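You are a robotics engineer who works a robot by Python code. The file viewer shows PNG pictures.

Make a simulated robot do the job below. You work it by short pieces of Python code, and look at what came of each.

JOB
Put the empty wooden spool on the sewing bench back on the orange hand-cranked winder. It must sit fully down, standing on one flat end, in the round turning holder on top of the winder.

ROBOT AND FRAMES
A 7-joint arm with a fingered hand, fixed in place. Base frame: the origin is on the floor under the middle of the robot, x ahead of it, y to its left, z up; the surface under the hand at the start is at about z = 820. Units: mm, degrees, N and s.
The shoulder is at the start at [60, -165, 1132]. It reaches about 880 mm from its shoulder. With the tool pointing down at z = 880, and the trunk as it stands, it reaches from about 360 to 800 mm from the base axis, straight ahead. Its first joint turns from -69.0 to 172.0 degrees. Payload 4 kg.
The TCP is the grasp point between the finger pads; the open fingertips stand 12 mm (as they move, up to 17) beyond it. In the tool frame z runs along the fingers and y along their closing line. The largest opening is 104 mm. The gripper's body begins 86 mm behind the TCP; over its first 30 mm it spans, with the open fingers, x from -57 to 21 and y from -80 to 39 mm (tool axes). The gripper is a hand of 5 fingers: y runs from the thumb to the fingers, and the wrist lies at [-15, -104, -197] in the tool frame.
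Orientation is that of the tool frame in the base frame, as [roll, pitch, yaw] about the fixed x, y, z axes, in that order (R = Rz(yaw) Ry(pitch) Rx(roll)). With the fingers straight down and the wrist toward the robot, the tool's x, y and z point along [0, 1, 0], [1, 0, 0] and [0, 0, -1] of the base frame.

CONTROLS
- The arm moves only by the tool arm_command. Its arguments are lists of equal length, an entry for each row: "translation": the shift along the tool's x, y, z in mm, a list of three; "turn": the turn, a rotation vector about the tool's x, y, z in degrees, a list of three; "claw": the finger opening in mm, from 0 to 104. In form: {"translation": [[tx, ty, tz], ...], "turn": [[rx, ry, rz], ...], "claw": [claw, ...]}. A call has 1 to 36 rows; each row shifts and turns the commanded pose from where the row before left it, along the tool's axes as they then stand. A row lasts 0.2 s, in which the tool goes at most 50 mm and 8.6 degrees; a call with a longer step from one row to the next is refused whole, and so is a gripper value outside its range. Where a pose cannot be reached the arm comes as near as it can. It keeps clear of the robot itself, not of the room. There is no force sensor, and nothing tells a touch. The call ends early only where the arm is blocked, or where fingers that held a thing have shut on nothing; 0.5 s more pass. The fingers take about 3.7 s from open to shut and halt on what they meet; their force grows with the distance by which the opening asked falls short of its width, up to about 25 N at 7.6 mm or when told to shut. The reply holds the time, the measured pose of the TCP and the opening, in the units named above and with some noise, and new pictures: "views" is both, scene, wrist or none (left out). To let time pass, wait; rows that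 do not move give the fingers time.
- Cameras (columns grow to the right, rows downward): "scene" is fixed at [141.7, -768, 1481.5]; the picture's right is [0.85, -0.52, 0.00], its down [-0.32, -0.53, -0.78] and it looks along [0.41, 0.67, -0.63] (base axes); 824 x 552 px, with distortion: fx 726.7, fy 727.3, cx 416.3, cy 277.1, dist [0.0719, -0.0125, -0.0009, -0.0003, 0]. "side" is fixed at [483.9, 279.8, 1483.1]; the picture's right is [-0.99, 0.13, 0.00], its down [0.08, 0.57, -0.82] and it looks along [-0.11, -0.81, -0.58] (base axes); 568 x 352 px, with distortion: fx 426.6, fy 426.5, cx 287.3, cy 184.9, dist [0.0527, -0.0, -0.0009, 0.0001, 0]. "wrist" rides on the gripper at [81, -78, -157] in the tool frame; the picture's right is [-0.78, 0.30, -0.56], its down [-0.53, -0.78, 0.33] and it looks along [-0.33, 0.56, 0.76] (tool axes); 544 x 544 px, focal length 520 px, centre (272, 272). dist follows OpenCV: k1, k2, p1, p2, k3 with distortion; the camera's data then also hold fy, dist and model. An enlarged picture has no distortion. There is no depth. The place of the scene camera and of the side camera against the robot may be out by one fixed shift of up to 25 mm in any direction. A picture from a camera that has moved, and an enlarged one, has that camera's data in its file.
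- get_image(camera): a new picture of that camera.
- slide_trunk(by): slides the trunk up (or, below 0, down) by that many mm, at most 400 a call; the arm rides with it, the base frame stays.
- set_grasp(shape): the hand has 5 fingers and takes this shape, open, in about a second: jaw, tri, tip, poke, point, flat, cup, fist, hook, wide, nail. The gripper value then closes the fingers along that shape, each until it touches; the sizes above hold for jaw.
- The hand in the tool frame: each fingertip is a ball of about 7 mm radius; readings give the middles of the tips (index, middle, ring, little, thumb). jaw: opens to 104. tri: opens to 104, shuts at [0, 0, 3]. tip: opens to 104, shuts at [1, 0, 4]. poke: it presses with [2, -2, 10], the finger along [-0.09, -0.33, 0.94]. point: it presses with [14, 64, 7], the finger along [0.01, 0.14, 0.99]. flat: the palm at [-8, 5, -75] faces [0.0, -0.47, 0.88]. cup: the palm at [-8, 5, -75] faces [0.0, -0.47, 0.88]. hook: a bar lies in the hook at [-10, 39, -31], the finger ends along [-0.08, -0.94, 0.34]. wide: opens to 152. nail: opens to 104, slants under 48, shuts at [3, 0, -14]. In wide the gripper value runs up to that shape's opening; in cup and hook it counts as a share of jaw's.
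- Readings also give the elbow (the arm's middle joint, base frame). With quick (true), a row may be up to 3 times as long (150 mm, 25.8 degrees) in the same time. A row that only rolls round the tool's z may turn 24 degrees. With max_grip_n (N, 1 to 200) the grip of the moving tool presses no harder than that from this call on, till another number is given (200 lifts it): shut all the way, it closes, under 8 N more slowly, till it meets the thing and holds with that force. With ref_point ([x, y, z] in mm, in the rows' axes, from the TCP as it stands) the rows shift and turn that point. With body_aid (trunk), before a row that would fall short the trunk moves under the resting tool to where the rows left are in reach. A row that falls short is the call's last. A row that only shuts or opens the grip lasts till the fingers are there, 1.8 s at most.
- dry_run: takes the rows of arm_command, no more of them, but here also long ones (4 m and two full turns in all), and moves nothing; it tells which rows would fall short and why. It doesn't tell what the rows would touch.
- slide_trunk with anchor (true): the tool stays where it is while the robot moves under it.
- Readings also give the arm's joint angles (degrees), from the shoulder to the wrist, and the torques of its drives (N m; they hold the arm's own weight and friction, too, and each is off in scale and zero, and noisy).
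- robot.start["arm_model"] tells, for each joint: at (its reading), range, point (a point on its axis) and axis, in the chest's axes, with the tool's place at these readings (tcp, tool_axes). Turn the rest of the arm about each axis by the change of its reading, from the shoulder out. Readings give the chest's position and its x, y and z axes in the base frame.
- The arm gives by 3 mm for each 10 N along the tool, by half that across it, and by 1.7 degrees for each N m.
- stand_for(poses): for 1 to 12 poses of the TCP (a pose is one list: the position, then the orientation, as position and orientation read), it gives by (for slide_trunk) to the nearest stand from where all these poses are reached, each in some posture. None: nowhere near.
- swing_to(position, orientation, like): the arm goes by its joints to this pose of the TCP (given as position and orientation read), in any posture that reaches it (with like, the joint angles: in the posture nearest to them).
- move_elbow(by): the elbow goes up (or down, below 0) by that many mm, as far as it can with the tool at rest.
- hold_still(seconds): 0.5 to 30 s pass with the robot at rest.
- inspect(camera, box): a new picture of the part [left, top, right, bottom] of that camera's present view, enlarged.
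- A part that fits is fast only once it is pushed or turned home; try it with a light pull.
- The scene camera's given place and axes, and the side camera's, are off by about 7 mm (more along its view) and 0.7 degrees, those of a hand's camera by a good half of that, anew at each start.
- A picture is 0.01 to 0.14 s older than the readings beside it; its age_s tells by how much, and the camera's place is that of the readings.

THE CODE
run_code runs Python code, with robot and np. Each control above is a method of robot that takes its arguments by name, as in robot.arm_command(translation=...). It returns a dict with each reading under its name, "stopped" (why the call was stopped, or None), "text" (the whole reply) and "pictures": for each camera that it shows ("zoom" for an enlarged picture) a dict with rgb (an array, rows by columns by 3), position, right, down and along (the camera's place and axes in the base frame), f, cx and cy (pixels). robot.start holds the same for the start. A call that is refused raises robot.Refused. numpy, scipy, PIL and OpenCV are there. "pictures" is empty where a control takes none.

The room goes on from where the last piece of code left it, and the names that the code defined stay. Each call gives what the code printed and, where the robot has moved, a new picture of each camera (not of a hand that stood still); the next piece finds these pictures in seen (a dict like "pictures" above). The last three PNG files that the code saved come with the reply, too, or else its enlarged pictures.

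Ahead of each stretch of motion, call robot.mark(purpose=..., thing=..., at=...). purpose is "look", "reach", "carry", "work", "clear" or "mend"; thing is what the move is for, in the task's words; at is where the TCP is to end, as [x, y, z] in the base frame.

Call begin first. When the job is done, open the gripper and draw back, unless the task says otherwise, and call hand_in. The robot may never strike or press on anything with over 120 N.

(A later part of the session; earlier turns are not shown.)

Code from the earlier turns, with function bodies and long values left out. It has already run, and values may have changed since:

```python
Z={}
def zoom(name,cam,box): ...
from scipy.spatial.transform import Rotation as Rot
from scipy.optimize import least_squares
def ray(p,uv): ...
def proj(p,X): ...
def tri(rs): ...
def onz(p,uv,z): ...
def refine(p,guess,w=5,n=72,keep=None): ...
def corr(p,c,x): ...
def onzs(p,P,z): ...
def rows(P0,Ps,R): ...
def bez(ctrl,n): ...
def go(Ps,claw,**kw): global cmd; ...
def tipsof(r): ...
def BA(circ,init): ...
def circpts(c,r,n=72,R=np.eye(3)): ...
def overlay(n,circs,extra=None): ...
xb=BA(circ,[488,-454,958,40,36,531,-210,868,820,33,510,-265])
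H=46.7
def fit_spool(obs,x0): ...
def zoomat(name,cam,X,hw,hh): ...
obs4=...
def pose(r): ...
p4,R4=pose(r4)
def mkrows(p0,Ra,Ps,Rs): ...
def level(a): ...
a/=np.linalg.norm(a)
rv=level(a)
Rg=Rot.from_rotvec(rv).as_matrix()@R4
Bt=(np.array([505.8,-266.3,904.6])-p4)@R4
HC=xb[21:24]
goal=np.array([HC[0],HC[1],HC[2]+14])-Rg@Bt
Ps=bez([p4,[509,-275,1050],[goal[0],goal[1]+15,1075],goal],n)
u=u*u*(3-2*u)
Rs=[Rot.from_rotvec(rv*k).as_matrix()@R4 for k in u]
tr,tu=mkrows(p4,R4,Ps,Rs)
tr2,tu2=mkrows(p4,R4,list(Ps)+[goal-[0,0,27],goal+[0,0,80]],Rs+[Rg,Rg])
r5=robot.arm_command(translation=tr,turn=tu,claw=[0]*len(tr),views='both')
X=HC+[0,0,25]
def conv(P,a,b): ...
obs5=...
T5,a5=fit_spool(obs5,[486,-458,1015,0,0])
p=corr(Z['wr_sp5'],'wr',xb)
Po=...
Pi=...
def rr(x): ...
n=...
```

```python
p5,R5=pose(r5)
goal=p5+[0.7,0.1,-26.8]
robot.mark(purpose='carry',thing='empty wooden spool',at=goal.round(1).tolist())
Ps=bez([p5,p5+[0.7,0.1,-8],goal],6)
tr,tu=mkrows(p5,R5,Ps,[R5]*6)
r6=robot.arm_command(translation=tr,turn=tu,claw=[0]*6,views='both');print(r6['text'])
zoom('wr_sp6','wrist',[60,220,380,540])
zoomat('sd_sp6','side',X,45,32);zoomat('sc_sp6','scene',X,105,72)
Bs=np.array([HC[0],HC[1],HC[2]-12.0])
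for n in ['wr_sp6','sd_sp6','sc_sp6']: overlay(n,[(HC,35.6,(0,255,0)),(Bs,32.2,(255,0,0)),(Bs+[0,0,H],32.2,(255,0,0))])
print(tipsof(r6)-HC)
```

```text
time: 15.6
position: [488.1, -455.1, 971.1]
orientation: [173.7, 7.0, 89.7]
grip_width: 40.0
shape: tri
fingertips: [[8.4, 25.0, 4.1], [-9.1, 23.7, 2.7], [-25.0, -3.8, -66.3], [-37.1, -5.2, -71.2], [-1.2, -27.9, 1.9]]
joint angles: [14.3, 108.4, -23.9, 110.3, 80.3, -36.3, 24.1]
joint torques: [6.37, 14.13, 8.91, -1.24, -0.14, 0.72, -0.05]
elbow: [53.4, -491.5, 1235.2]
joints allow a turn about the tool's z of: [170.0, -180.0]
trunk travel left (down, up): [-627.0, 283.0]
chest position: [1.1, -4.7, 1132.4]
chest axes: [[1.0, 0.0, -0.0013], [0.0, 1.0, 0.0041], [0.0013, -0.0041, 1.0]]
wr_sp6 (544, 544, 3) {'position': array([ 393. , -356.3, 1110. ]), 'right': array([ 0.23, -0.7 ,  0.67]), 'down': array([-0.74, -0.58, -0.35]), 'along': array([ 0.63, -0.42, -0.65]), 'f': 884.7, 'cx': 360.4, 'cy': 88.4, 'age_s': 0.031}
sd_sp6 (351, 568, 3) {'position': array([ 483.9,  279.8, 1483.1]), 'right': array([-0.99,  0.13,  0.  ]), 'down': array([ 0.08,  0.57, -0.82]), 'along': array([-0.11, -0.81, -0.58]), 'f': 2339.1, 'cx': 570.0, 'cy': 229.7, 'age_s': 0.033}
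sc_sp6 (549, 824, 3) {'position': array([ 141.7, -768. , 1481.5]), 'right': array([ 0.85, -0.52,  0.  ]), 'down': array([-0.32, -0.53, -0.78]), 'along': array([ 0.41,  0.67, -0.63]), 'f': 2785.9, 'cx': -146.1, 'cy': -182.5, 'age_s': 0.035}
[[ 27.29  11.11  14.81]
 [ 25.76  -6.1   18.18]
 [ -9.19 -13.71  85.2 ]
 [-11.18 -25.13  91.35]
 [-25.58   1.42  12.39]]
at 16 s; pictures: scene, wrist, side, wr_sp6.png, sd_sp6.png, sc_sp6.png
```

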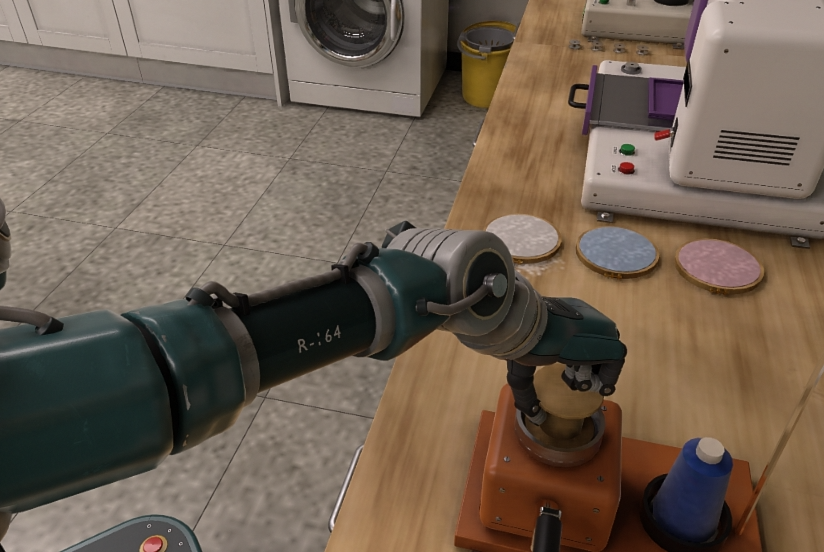

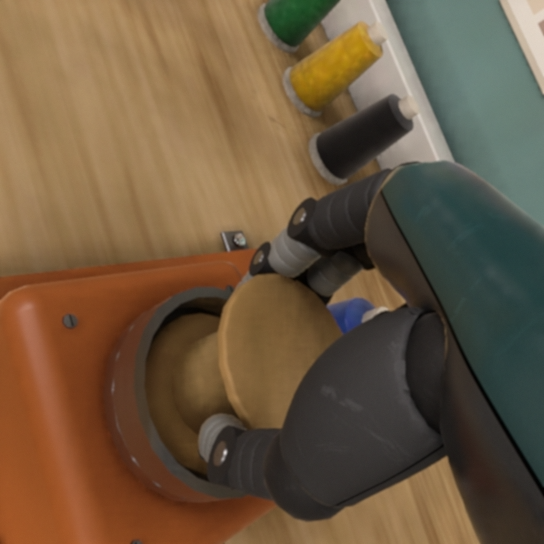

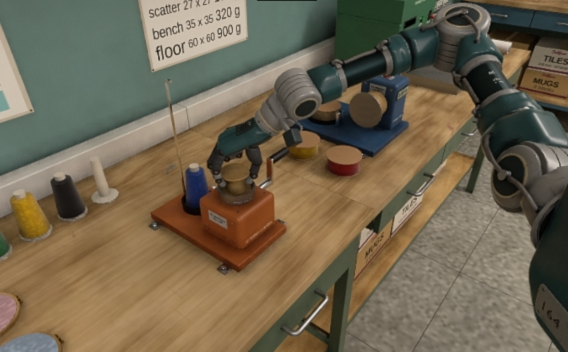

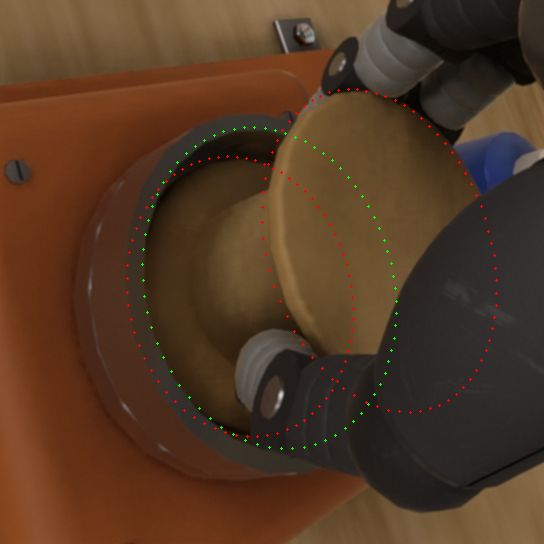

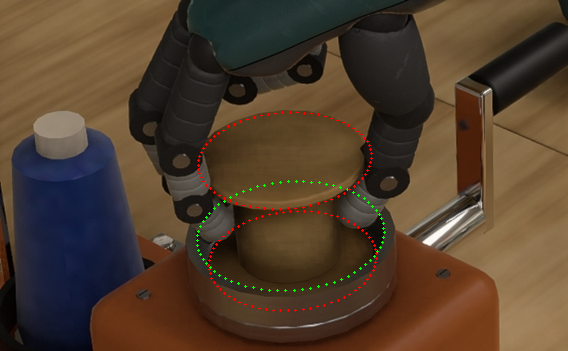

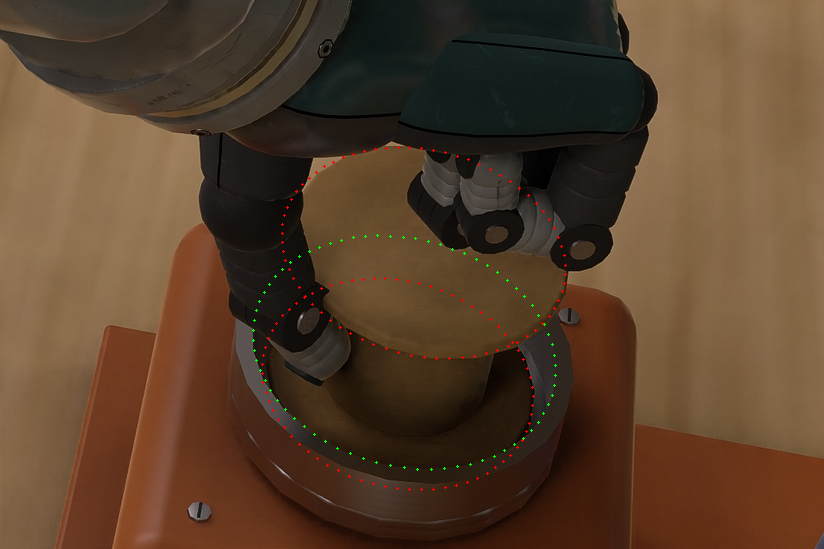

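```python
p6,R6=pose(r6)
goal=np.array([440,-445,1095.])
robot.mark(purpose='clear',thing='empty wooden spool',at=goal.tolist())
r7=robot.arm_command(translation=[[0,0,0]],turn=[[0,0,0]],claw=[90]);print(r7['text'])
tp=tipsof(r7)-HC;print(tp)
if np.hypot(tp[[0,1,4],0],tp[[0,1,4],1]).min()>45:
    Ps=bez([p6,p6+[0,0,60],p6+[-3,0,95],goal],10)
    tr,tu=mkrows(p6,R6,Ps,[R6]*10)
    r8=robot.arm_command(translation=tr,turn=tu,claw=[90]*10,views='both');print(r8['text'])
    u,v=proj(corr(r8['pictures']['wrist'],'wr',xb),X)[0]
    zoom('wr_sp8','wrist',[int(u-120),int(v-120),int(u+120),int(v+120)])
    zoomat('sd_sp8','side',X,45,32);zoomat('sc_sp8','scene',X,105,72)
```

```text
time: 17.2
position: [488.0, -455.2, 971.1]
orientation: [173.7, 7.0, 89.7]
grip_width: 87.9
shape: tri
fingertips: [[9.6, 52.1, 3.9], [-8.8, 52.3, 3.9], [-25.1, -7.5, -56.2], [-36.3, -9.5, -62.1], [0.2, -53.2, 2.4]]
joint angles: [14.3, 108.4, -23.9, 110.3, 80.3, -36.3, 24.0]
joint torques: [6.29, 13.9, 8.85, -1.46, -0.23, 0.67, -0.04]
elbow: [53.4, -491.5, 1235.2]
joints allow a turn about the tool's z of: [170.0, -180.0]
trunk travel left (down, up): [-627.0, 283.0]
chest position: [1.0, -4.7, 1132.4]
chest axes: [[1.0, 0.0, -0.0012], [0.0, 1.0, 0.0041], [0.0012, -0.0041, 1.0]]
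[[ 54.12  12.45  17.81]
 [ 54.22  -5.82  20.08]
 [-11.86 -15.17  74.84]
 [-14.55 -25.58  81.81]
 [-50.77   2.44   8.97]]
time: 19.6
position: [438.8, -443.8, 1094.5]
orientation: [173.6, 7.0, 89.7]
grip_width: 87.9
shape: tri
fingertips: [[9.6, 52.1, 3.9], [-8.8, 52.3, 3.9], [-25.1, -7.5, -56.2], [-36.3, -9.5, -62.1], [0.2, -53.2, 2.4]]
joint angles: [30.6, 119.9, -24.3, 113.6, 101.2, -47.0, 13.0]
joint torques: [4.0, 11.88, 8.31, -2.67, -0.12, 0.64, -0.12]
elbow: [-7.4, -464.1, 1283.8]
joints allow a turn about the tool's z of: [170.0, -170.0]
trunk travel left (down, up): [-627.0, 283.0]
chest position: [0.6, -3.7, 1132.7]
chest axes: [[1.0, 0.0, -0.0007], [0.0, 1.0, 0.0039], [0.0007, -0.0039, 1.0]]
wr_sp8 (544, 544, 3) {'position': array([ 343.8, -344.8, 1232.1]), 'right': array([ 0.23, -0.7 ,  0.68]), 'down': array([-0.74, -0.58, -0.35]), 'along': array([ 0.63, -0.42, -0.65]), 'f': 1179.7, 'cx': 530.4, 'cy': 86.1, 'age_s': 0.034}
sd_sp8 (351, 568, 3) {'position': array([ 483.9,  279.8, 1483.1]), 'right': array([-0.99,  0.13,  0.  ]), 'down': array([ 0.08,  0.57, -0.82]), 'along': array([-0.11, -0.81, -0.58]), 'f': 2339.1, 'cx': 570.0, 'cy': 229.7, 'age_s': 0.036}
sc_sp8 (549, 824, 3) {'position': array([ 141.7, -768. , 1481.5]), 'right': array([ 0.85, -0.52,  0.  ]), 'down': array([-0.32, -0.53, -0.78]), 'along': array([ 0.41,  0.67, -0.63]), 'f': 2785.9, 'cx': -146.1, 'cy': -182.5, 'age_s': 0.038}
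at 20 s; pictures: scene, wrist, side, wr_sp8.png, sd_sp8.png, sc_sp8.png
```

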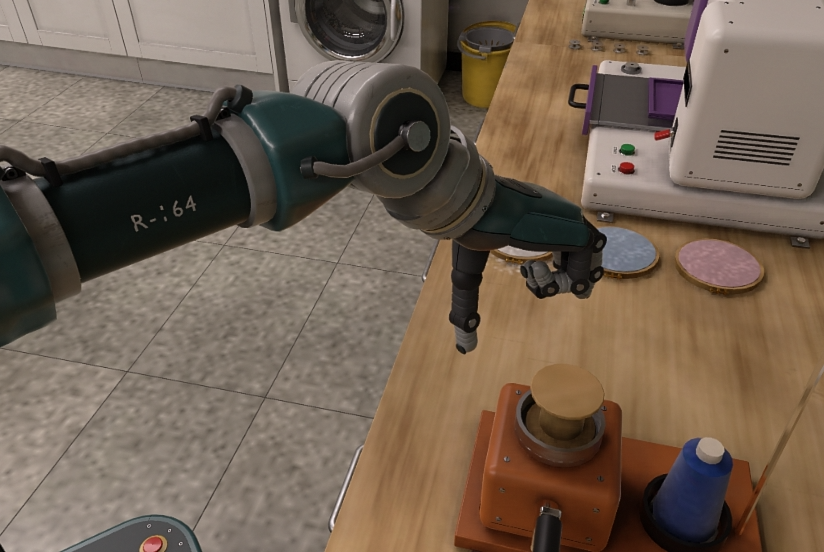

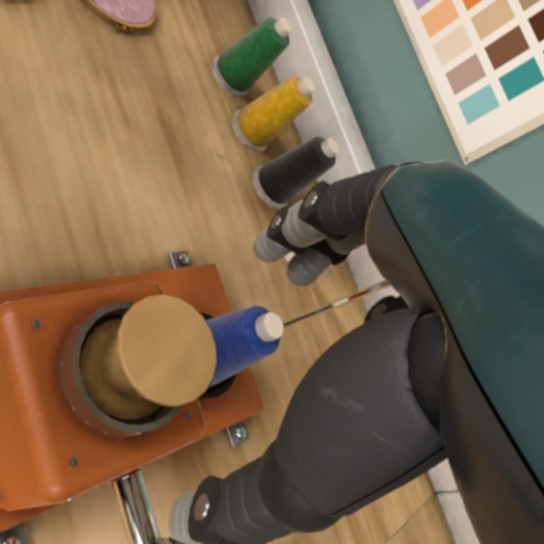

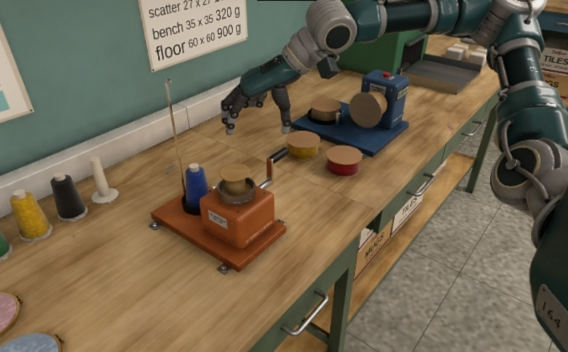

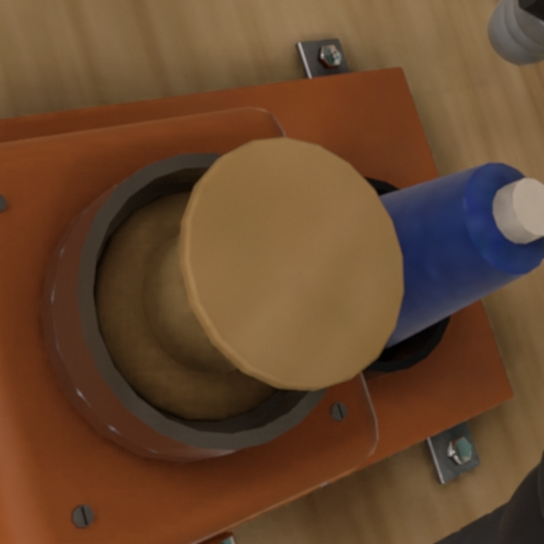

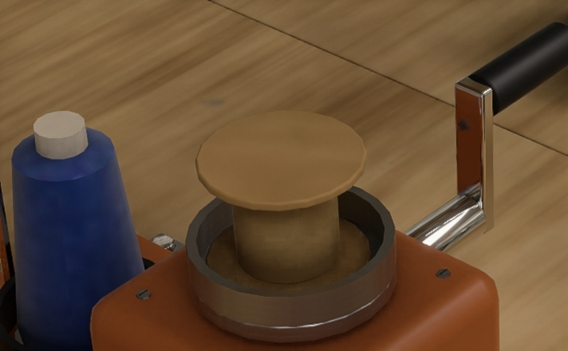

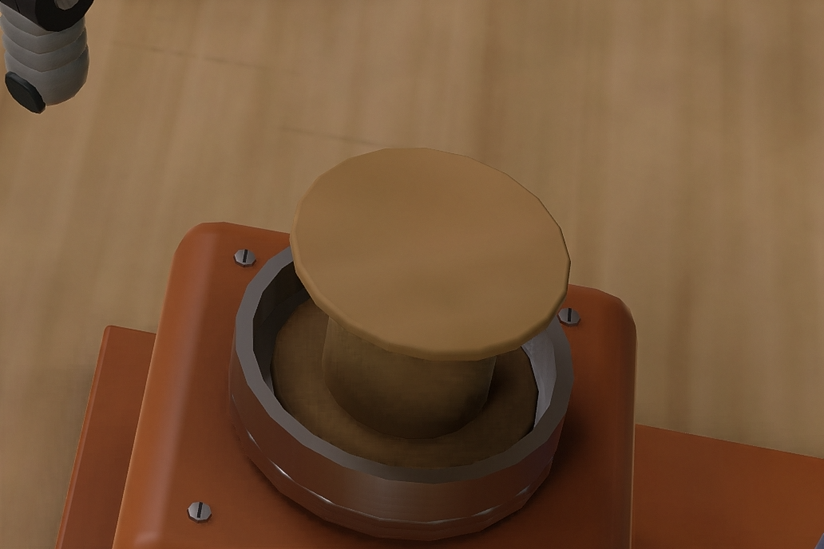

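```python
obs8={('t','sc_sp8'):refine(Z['sc_sp8'],[(410,148),(480,161),(545,205),(570,262),(550,322),(480,359),(410,357),(335,321),(293,260),(298,200),(345,160)],w=4),
('t','sd_sp8'):refine(Z['sd_sp8'],[(285,110),(335,120),(365,150),(350,188),(300,208),(250,209),(205,187),(197,155),(230,121)],w=3),
('t','wr_sp8'):refine(Z['wr_sp8'],[(280,138),(345,160),(392,220),(403,290),(375,358),(310,390),(240,370),(192,305),(181,235),(205,172)],w=4)}
T8,a8=fit_spool(obs8,[486,-458,988,0,0])
print('underside below rim',HC[2]-(T8[2]-H-1.6),'offset',T8[:2]-HC[:2])
```

```text
top [ 487.75 -458.9   988.29] bottom [ 488.16 -459.75  941.6 ] lean [-0.5   1.04] rms 0.5876037527458036
underside below rim 13.956094274441057 offset [ 1.61 -0.74]
at 20 s; pictures: none, as the robot has not moved
```

Request:
hand_in()

```text
Handed in.
```

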